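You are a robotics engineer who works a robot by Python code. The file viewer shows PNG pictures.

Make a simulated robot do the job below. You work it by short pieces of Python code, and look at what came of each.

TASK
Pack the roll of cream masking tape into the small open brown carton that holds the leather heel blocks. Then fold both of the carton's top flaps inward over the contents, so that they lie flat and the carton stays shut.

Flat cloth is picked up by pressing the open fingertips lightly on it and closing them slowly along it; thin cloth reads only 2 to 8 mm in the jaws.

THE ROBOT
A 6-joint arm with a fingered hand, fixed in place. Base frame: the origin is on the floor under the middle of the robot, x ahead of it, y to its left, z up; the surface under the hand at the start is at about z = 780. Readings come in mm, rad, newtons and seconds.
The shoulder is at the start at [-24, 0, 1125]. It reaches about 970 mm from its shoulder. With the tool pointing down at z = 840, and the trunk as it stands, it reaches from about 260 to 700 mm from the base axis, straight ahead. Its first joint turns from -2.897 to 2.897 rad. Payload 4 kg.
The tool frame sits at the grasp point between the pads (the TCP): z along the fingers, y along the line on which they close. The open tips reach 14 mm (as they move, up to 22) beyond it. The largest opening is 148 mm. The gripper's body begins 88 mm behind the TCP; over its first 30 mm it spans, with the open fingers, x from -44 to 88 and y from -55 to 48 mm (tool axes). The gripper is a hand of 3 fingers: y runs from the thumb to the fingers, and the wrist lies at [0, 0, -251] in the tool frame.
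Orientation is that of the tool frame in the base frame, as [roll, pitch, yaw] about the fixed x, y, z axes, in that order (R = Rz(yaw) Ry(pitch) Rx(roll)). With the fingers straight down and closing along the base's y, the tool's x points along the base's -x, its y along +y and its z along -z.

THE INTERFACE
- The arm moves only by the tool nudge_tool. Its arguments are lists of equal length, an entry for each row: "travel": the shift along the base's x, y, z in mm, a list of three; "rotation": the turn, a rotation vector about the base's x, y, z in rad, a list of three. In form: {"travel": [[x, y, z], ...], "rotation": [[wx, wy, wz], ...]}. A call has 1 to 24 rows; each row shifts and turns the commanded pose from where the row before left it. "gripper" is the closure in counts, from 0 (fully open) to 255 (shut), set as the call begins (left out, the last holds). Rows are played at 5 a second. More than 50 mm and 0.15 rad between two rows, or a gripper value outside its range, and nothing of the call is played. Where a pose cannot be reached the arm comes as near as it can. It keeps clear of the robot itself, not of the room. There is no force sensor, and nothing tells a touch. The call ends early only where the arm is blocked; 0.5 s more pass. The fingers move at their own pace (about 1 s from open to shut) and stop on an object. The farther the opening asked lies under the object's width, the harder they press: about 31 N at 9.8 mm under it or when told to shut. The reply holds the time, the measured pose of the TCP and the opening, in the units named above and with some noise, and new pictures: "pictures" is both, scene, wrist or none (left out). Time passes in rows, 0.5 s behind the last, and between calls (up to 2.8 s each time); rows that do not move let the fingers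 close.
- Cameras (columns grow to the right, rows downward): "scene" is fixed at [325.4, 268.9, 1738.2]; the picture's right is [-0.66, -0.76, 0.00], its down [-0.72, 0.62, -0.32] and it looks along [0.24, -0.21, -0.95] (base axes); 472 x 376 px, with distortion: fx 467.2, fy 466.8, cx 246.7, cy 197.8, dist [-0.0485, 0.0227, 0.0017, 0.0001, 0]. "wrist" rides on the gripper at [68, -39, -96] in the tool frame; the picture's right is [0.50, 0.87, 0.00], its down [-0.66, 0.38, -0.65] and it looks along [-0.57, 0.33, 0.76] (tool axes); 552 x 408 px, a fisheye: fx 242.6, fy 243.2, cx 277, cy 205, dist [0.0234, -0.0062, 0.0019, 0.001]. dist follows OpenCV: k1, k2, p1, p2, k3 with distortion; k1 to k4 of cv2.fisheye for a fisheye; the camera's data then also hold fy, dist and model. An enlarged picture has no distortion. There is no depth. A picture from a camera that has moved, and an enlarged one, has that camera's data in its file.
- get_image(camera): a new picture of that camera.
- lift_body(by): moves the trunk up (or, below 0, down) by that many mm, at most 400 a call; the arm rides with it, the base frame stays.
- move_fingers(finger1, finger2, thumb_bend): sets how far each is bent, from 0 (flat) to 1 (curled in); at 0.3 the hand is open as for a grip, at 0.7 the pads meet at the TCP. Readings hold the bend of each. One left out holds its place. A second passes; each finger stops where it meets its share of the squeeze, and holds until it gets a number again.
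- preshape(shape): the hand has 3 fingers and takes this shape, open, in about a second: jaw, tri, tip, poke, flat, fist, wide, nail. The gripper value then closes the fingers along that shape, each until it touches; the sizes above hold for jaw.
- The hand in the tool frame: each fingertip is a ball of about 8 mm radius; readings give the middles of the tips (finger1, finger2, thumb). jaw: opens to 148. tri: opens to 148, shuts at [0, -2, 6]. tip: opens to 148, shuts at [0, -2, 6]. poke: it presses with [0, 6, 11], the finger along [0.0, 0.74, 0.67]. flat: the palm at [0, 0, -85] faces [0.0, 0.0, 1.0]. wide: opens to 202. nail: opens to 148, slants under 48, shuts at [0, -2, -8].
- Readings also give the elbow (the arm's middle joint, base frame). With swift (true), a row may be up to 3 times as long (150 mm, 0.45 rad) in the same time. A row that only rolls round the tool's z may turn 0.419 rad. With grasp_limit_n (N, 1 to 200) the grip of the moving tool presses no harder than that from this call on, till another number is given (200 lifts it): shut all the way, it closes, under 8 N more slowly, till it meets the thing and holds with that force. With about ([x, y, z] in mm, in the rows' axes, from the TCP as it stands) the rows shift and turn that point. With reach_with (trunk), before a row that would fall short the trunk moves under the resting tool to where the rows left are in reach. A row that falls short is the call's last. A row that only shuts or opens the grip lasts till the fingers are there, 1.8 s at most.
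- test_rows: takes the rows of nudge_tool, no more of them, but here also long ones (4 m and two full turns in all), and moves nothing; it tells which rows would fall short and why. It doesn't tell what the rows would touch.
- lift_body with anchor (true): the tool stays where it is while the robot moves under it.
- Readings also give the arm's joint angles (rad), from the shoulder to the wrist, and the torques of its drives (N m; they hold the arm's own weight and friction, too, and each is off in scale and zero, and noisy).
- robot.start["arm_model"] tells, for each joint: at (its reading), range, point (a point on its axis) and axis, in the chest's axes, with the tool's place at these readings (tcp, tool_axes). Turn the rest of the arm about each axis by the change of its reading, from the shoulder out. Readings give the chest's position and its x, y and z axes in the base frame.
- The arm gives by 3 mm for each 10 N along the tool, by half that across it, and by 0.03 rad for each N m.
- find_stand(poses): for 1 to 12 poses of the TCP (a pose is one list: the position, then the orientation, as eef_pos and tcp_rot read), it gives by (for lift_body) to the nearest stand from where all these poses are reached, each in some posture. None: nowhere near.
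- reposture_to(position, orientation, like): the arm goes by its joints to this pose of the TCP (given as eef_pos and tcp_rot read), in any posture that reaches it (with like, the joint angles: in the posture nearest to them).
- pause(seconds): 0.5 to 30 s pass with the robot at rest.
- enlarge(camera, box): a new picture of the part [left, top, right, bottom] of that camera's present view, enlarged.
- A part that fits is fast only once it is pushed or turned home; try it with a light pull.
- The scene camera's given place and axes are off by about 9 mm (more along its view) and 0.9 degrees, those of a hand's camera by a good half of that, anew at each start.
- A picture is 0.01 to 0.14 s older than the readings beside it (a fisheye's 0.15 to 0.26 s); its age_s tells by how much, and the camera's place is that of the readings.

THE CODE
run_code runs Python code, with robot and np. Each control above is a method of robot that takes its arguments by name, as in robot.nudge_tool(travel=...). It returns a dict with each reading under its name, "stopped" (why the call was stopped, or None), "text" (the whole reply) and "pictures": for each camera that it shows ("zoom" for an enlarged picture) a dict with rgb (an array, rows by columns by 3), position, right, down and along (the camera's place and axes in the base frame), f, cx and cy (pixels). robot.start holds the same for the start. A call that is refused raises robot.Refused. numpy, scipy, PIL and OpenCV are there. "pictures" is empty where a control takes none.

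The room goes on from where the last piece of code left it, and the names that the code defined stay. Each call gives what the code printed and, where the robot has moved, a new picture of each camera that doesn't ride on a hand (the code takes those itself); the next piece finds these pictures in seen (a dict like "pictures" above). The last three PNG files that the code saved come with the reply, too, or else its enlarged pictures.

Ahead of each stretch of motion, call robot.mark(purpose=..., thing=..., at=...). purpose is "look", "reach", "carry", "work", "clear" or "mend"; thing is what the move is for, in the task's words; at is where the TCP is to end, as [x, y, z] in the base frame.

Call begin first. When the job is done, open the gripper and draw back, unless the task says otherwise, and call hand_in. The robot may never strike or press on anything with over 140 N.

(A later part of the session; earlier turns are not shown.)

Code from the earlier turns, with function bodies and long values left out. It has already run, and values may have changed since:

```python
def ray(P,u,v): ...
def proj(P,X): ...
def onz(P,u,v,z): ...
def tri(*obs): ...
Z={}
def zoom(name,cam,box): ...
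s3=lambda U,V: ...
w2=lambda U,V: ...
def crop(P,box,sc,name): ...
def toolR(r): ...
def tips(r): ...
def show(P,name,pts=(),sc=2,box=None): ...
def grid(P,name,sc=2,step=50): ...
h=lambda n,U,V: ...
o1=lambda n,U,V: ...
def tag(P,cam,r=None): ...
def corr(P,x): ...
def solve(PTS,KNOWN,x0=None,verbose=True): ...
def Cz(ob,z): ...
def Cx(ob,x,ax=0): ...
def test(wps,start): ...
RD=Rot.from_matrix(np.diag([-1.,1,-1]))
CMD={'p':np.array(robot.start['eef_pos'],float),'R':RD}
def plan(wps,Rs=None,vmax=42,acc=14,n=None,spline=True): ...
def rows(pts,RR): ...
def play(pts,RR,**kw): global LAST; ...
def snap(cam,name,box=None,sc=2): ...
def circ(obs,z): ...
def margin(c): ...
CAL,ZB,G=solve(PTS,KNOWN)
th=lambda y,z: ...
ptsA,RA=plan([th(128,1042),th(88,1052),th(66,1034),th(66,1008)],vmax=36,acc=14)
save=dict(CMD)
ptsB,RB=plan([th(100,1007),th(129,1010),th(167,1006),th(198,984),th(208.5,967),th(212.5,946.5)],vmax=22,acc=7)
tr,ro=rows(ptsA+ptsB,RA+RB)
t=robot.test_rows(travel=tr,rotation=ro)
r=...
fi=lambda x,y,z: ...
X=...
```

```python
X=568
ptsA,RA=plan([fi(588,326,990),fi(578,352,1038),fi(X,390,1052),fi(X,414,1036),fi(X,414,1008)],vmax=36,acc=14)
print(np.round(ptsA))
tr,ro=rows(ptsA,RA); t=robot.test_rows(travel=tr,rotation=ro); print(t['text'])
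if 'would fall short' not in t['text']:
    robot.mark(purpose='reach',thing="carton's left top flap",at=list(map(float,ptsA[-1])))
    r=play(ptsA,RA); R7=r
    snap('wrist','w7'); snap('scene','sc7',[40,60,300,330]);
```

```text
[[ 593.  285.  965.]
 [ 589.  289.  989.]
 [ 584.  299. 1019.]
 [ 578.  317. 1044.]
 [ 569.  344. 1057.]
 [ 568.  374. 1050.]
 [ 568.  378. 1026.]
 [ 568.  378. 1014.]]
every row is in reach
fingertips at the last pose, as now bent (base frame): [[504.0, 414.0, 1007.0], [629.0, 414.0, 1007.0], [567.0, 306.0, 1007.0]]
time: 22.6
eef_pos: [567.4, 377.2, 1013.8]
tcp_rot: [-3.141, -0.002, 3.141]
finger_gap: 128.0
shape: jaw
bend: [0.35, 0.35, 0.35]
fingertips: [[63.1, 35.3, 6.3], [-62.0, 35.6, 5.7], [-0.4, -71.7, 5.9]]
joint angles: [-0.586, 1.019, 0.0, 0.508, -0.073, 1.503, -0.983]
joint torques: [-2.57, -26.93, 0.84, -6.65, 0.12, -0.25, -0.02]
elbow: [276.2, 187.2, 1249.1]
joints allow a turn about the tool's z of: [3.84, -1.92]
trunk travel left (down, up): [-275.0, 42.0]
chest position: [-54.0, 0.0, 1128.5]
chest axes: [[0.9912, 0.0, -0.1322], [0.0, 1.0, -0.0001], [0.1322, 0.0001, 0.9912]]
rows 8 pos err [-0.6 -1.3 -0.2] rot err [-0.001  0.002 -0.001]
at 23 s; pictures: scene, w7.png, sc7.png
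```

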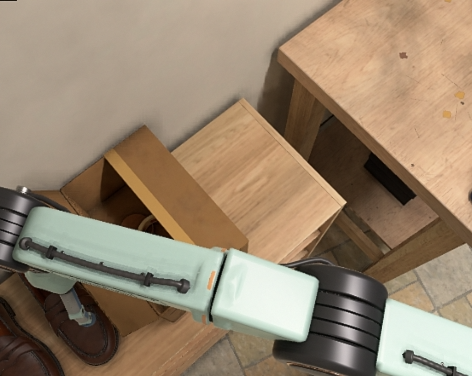

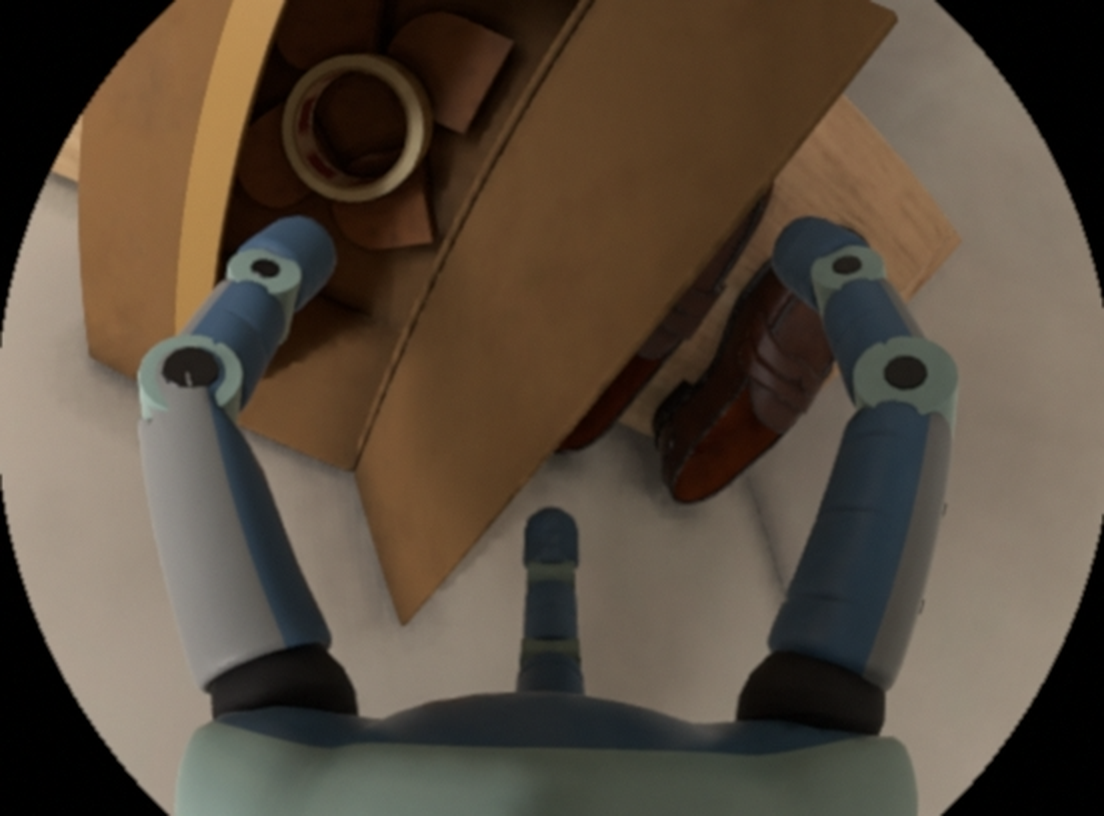

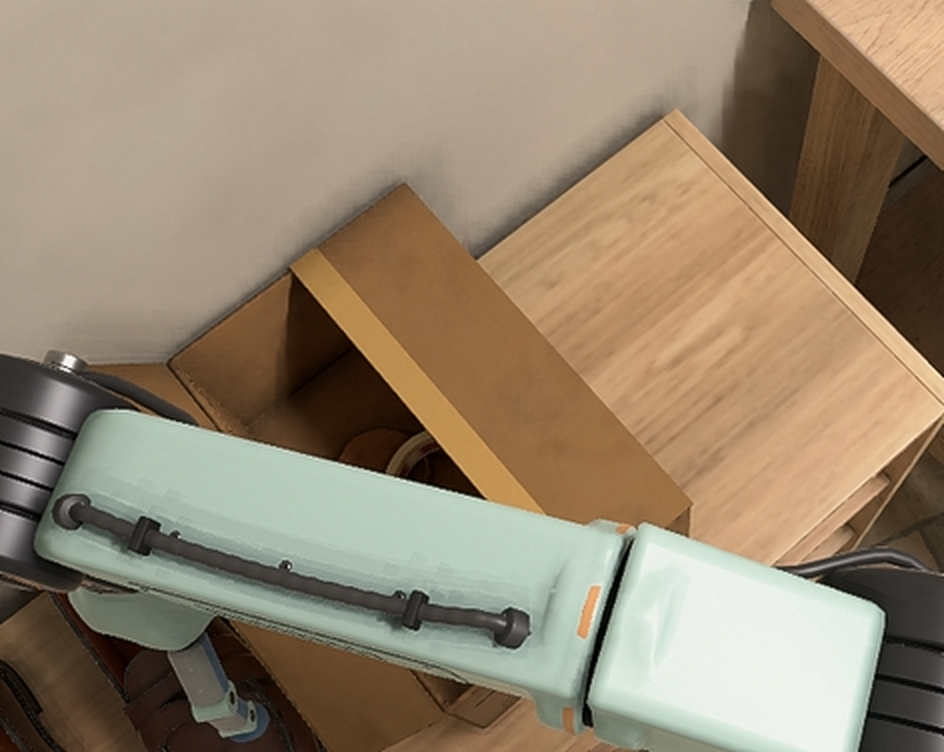

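```python
ptsB,RB=plan([fi(X,380,1007),fi(X,351,1010),fi(X,313,1006),fi(X,282,984),fi(X,271.5,967),fi(X,267.5,946.5)],vmax=22,acc=7)
print(np.round(ptsB))
tr,ro=rows(ptsB,RB); t=robot.test_rows(travel=tr,rotation=ro); print(t['text'])
if 'would fall short' not in t['text']:
    robot.mark(purpose='work',thing="carton's left top flap",at=list(map(float,ptsB[-1])))
    r=play(ptsB,RB); R8=r
    snap('wrist','w8'); snap('scene','sc8',[40,60,300,330]);
```

```text
[[ 568.  372. 1014.]
 [ 568.  359. 1013.]
 [ 568.  339. 1013.]
 [ 568.  319. 1016.]
 [ 568.  298. 1015.]
 [ 568.  278. 1012.]
 [ 568.  260. 1003.]
 [ 568.  245.  989.]
 [ 568.  236.  972.]
 [ 568.  233.  959.]
 [ 568.  232.  953.]]
every row is in reach
fingertips at the last pose, as now bent (base frame): [[504.0, 267.0, 946.0], [629.0, 267.0, 946.0], [567.0, 159.0, 946.0]]
time: 25.1
eef_pos: [566.0, 230.9, 953.3]
tcp_rot: [3.14, -0.003, 3.14]
finger_gap: 127.3
shape: jaw
bend: [0.35, 0.35, 0.35]
fingertips: [[61.9, 36.1, 5.8], [-62.6, 35.6, 6.2], [-0.4, -71.7, 5.9]]
joint angles: [-0.38, 0.756, 0.0, 1.189, -0.054, 1.075, -1.166]
joint torques: [-2.15, -21.63, 0.48, -5.5, 0.01, 0.03, 0.02]
elbow: [270.6, 109.3, 1332.4]
joints allow a turn about the tool's z of: [4.189, -1.745]
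trunk travel left (down, up): [-275.0, 42.0]
chest position: [-54.3, -0.3, 1128.6]
chest axes: [[0.9913, 0.0, -0.1319], [0.0, 1.0, 0.0001], [0.1319, -0.0001, 0.9913]]
rows 11 pos err [-2.  -1.1  0.8] rot err [ 0.002  0.003 -0.002]
at 25 s; pictures: scene, w8.png, sc8.png
```

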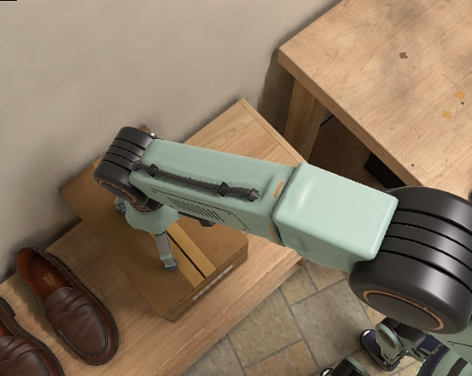

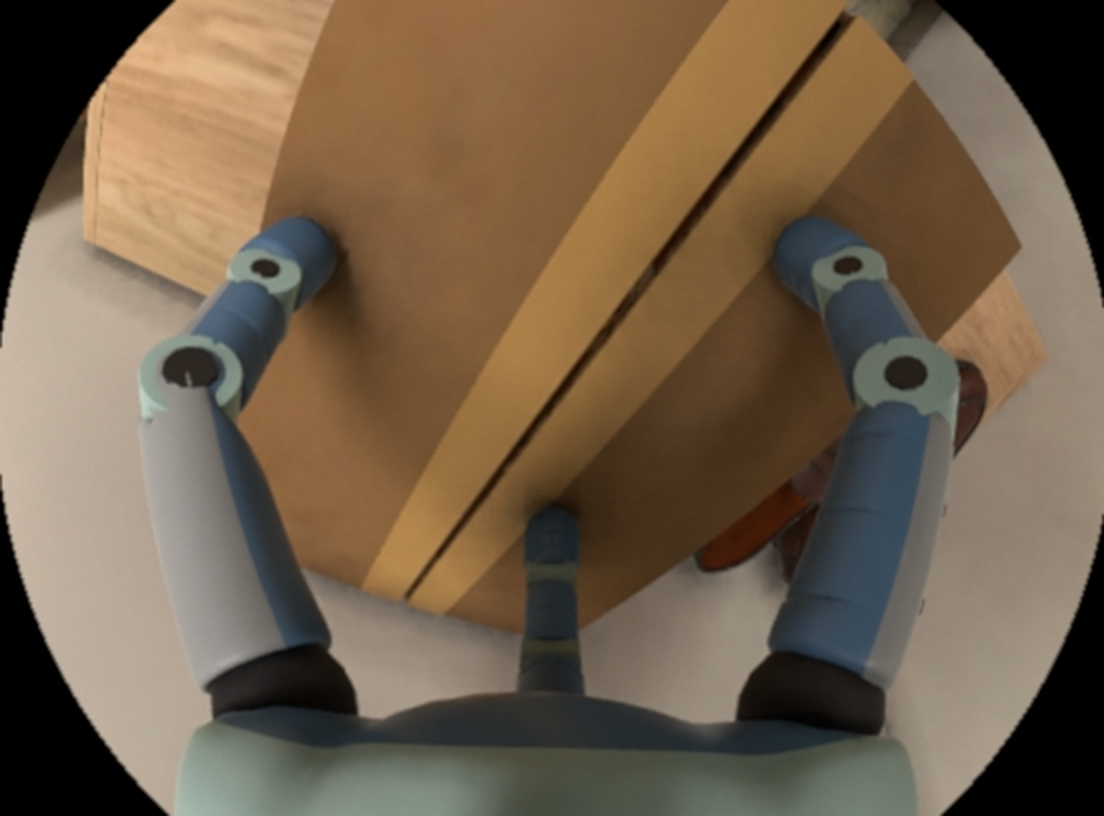

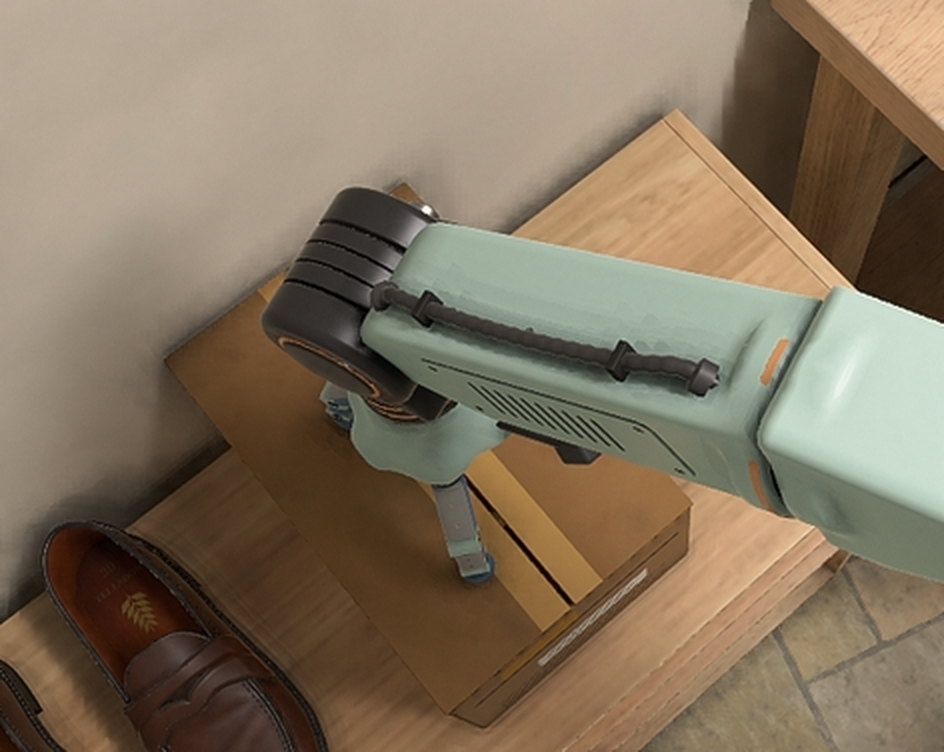

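```python
pts,RR=plan([[566,230,1010],[545,170,1085],[500,30,1125]],vmax=42,acc=14)
robot.mark(purpose='clear',thing='carton',at=[500,30,1125])
r=play(pts,RR,gripper=0); R9=r
snap('scene','sc9',[40,90,290,335]); snap('wrist','w9');
```

```text
time: 27.4
eef_pos: [499.8, 27.6, 1126.0]
tcp_rot: [3.14, 0.0, 3.141]
finger_gap: 148.1
shape: jaw
bend: [0.3, 0.29, 0.3]
fingertips: [[71.4, 41.1, 5.6], [-71.8, 41.1, 6.0], [-1.0, -83.0, 5.9]]
joint angles: [-0.056, 0.279, 0.0, 1.492, -0.005, 1.236, -1.513]
joint torques: [-1.74, -17.13, 0.45, -7.26, -0.01, -0.14, 0.07]
elbow: [157.2, 8.5, 1452.5]
joints allow a turn about the tool's z of: [4.538, -1.396]
trunk travel left (down, up): [-275.0, 42.0]
chest position: [-54.1, -0.3, 1128.5]
chest axes: [[0.9912, 0.0, -0.1322], [0.0, 1.0, 0.0001], [0.1322, -0.0001, 0.9912]]
rows 10 pos err [-0.2 -2.4  1. ] rot err [ 0.002 -0.    -0.001]
at 27 s; pictures: scene, sc9.png, w9.png
```

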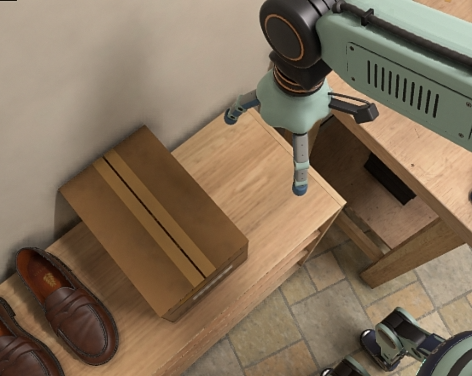

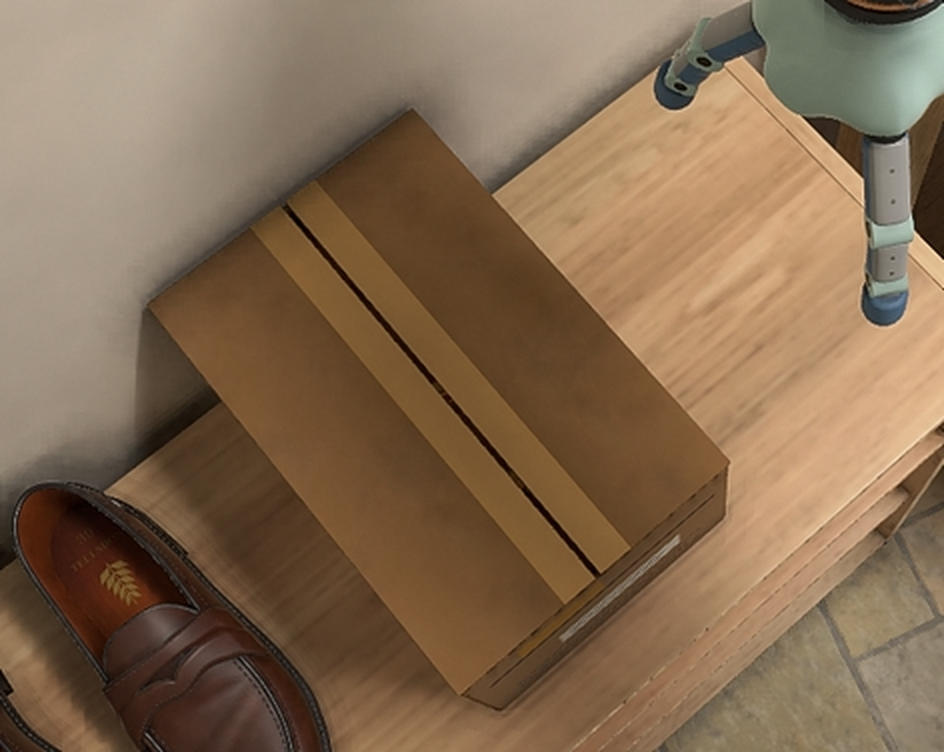

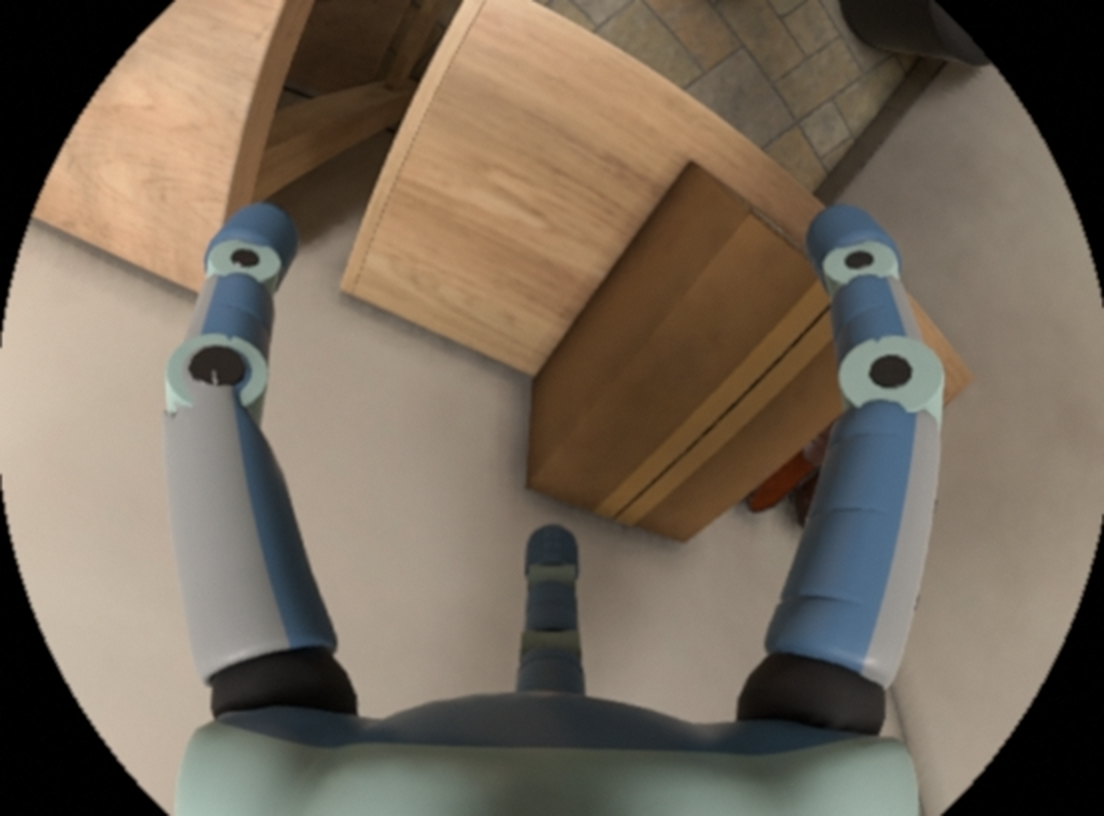

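```python
A=Z['sc9']['rgb'].astype(float)
LAST=robot.pause(seconds=4)
B=snap('scene','sc10',[40,90,290,335])['rgb'].astype(float)
print('mean diff',np.abs(A-B).mean(), 'big',(np.abs(A-B).max(2)>40).sum())
snap('wrist','w10',[250,190,370,290])
print('hinge R far',tri((corr(Z['sc9'],CAL),*h('sc9',413,108)[1:]),(corr(Z['w9'],CAL),*h('w9',527,487)[1:])))
print('seam far',tri((corr(Z['sc9'],CAL),*h('sc9',284,204)[1:]),(corr(Z['w9'],CAL),*h('w9',613,519)[1:])))
print('hinge L far',tri((corr(Z['sc9'],CAL),*h('sc9',147,305)[1:]),(corr(Z['w9'],CAL),*h('w9',686,541)[1:])))
print('carton foot now',Cz(h('sc9',500,711),ZB),'before',Cz(h('s2',722,656),ZB))
```

```text
mean diff 1.1892505108787115 big 397
hinge R far (array([749. , 139.8, 930.9]), [1.7, 1.7])
seam far (array([749. , 238.5, 931.6]), [1.0, 1.0])
hinge L far (array([749.8, 338.9, 928.4]), [2.2, 2.2])
carton foot now [448.6 336.6 778.7] before [448.  336.5 778.7]
at 31 s; pictures: scene, sc10.png, w10.png
```

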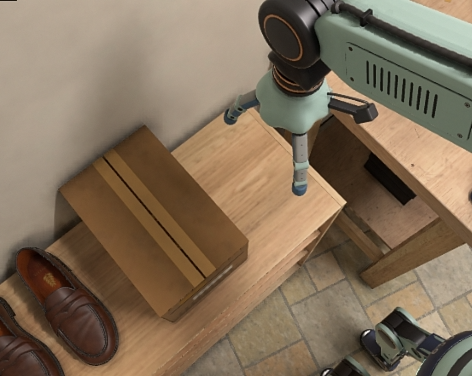

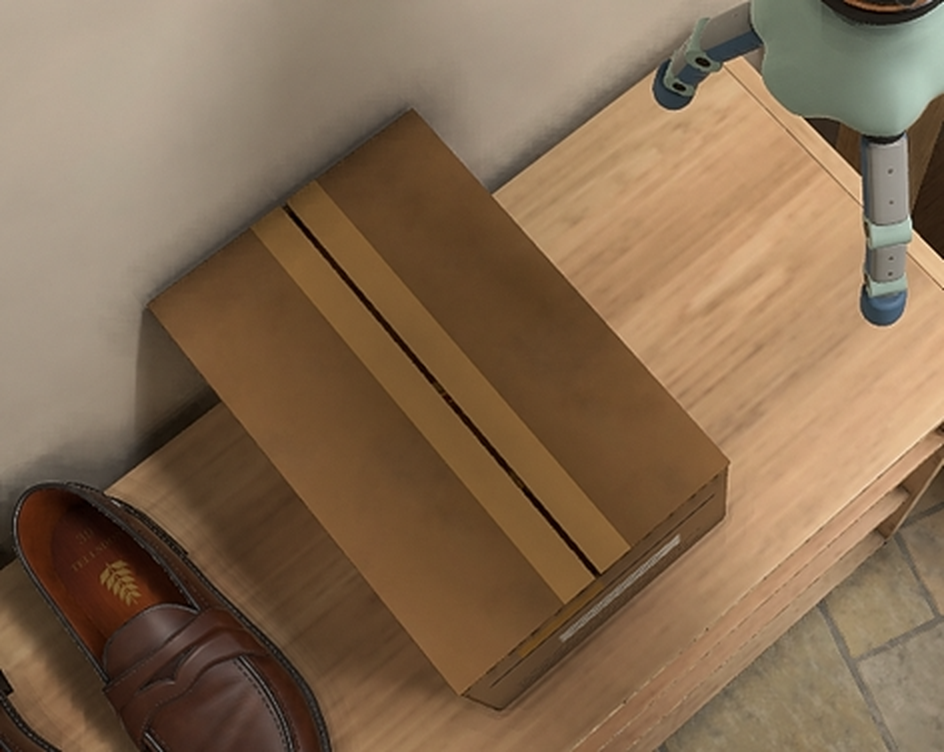

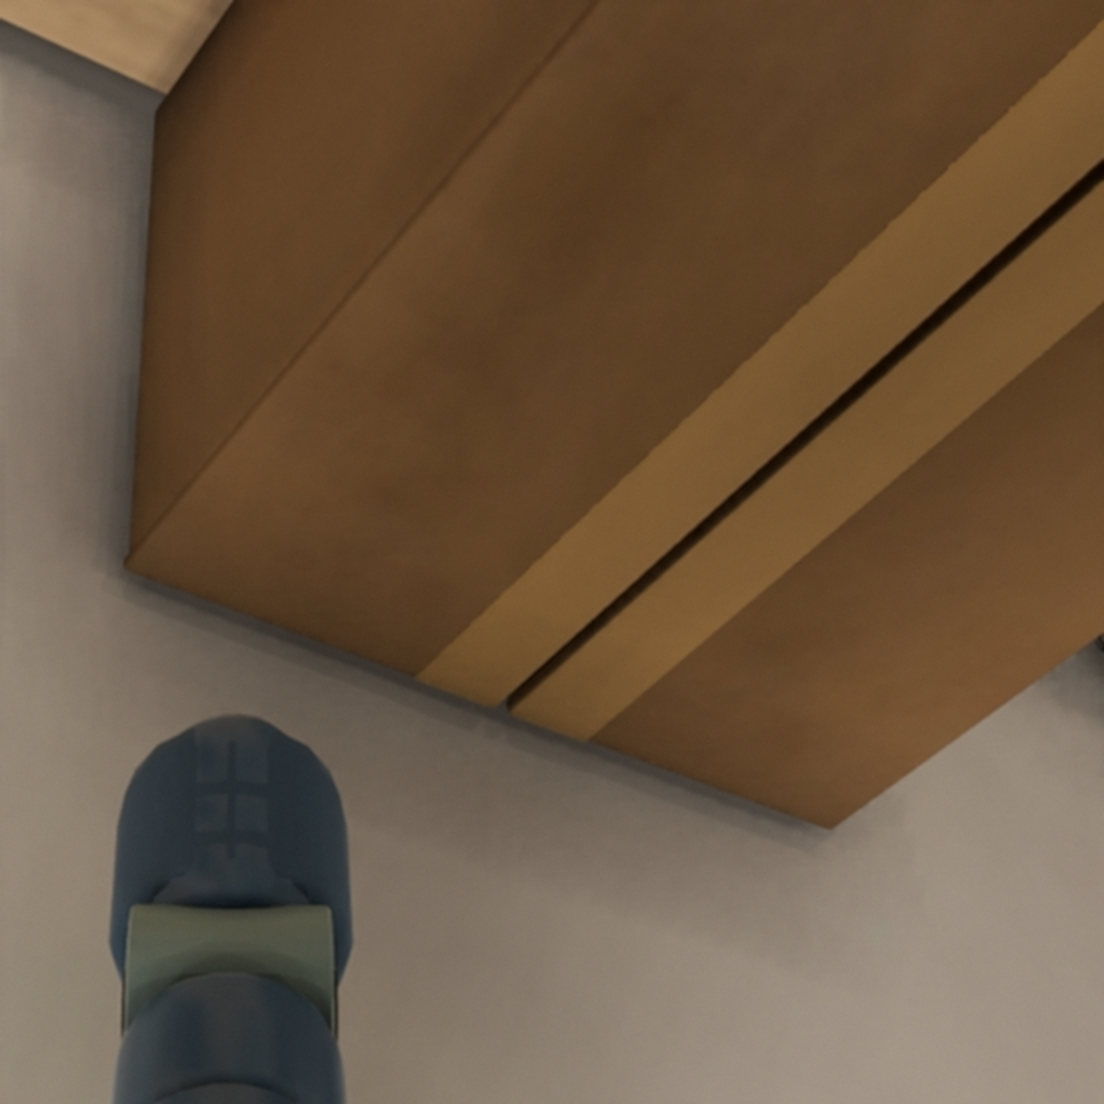

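Request:
hand_in()

```text
Handed in.
```

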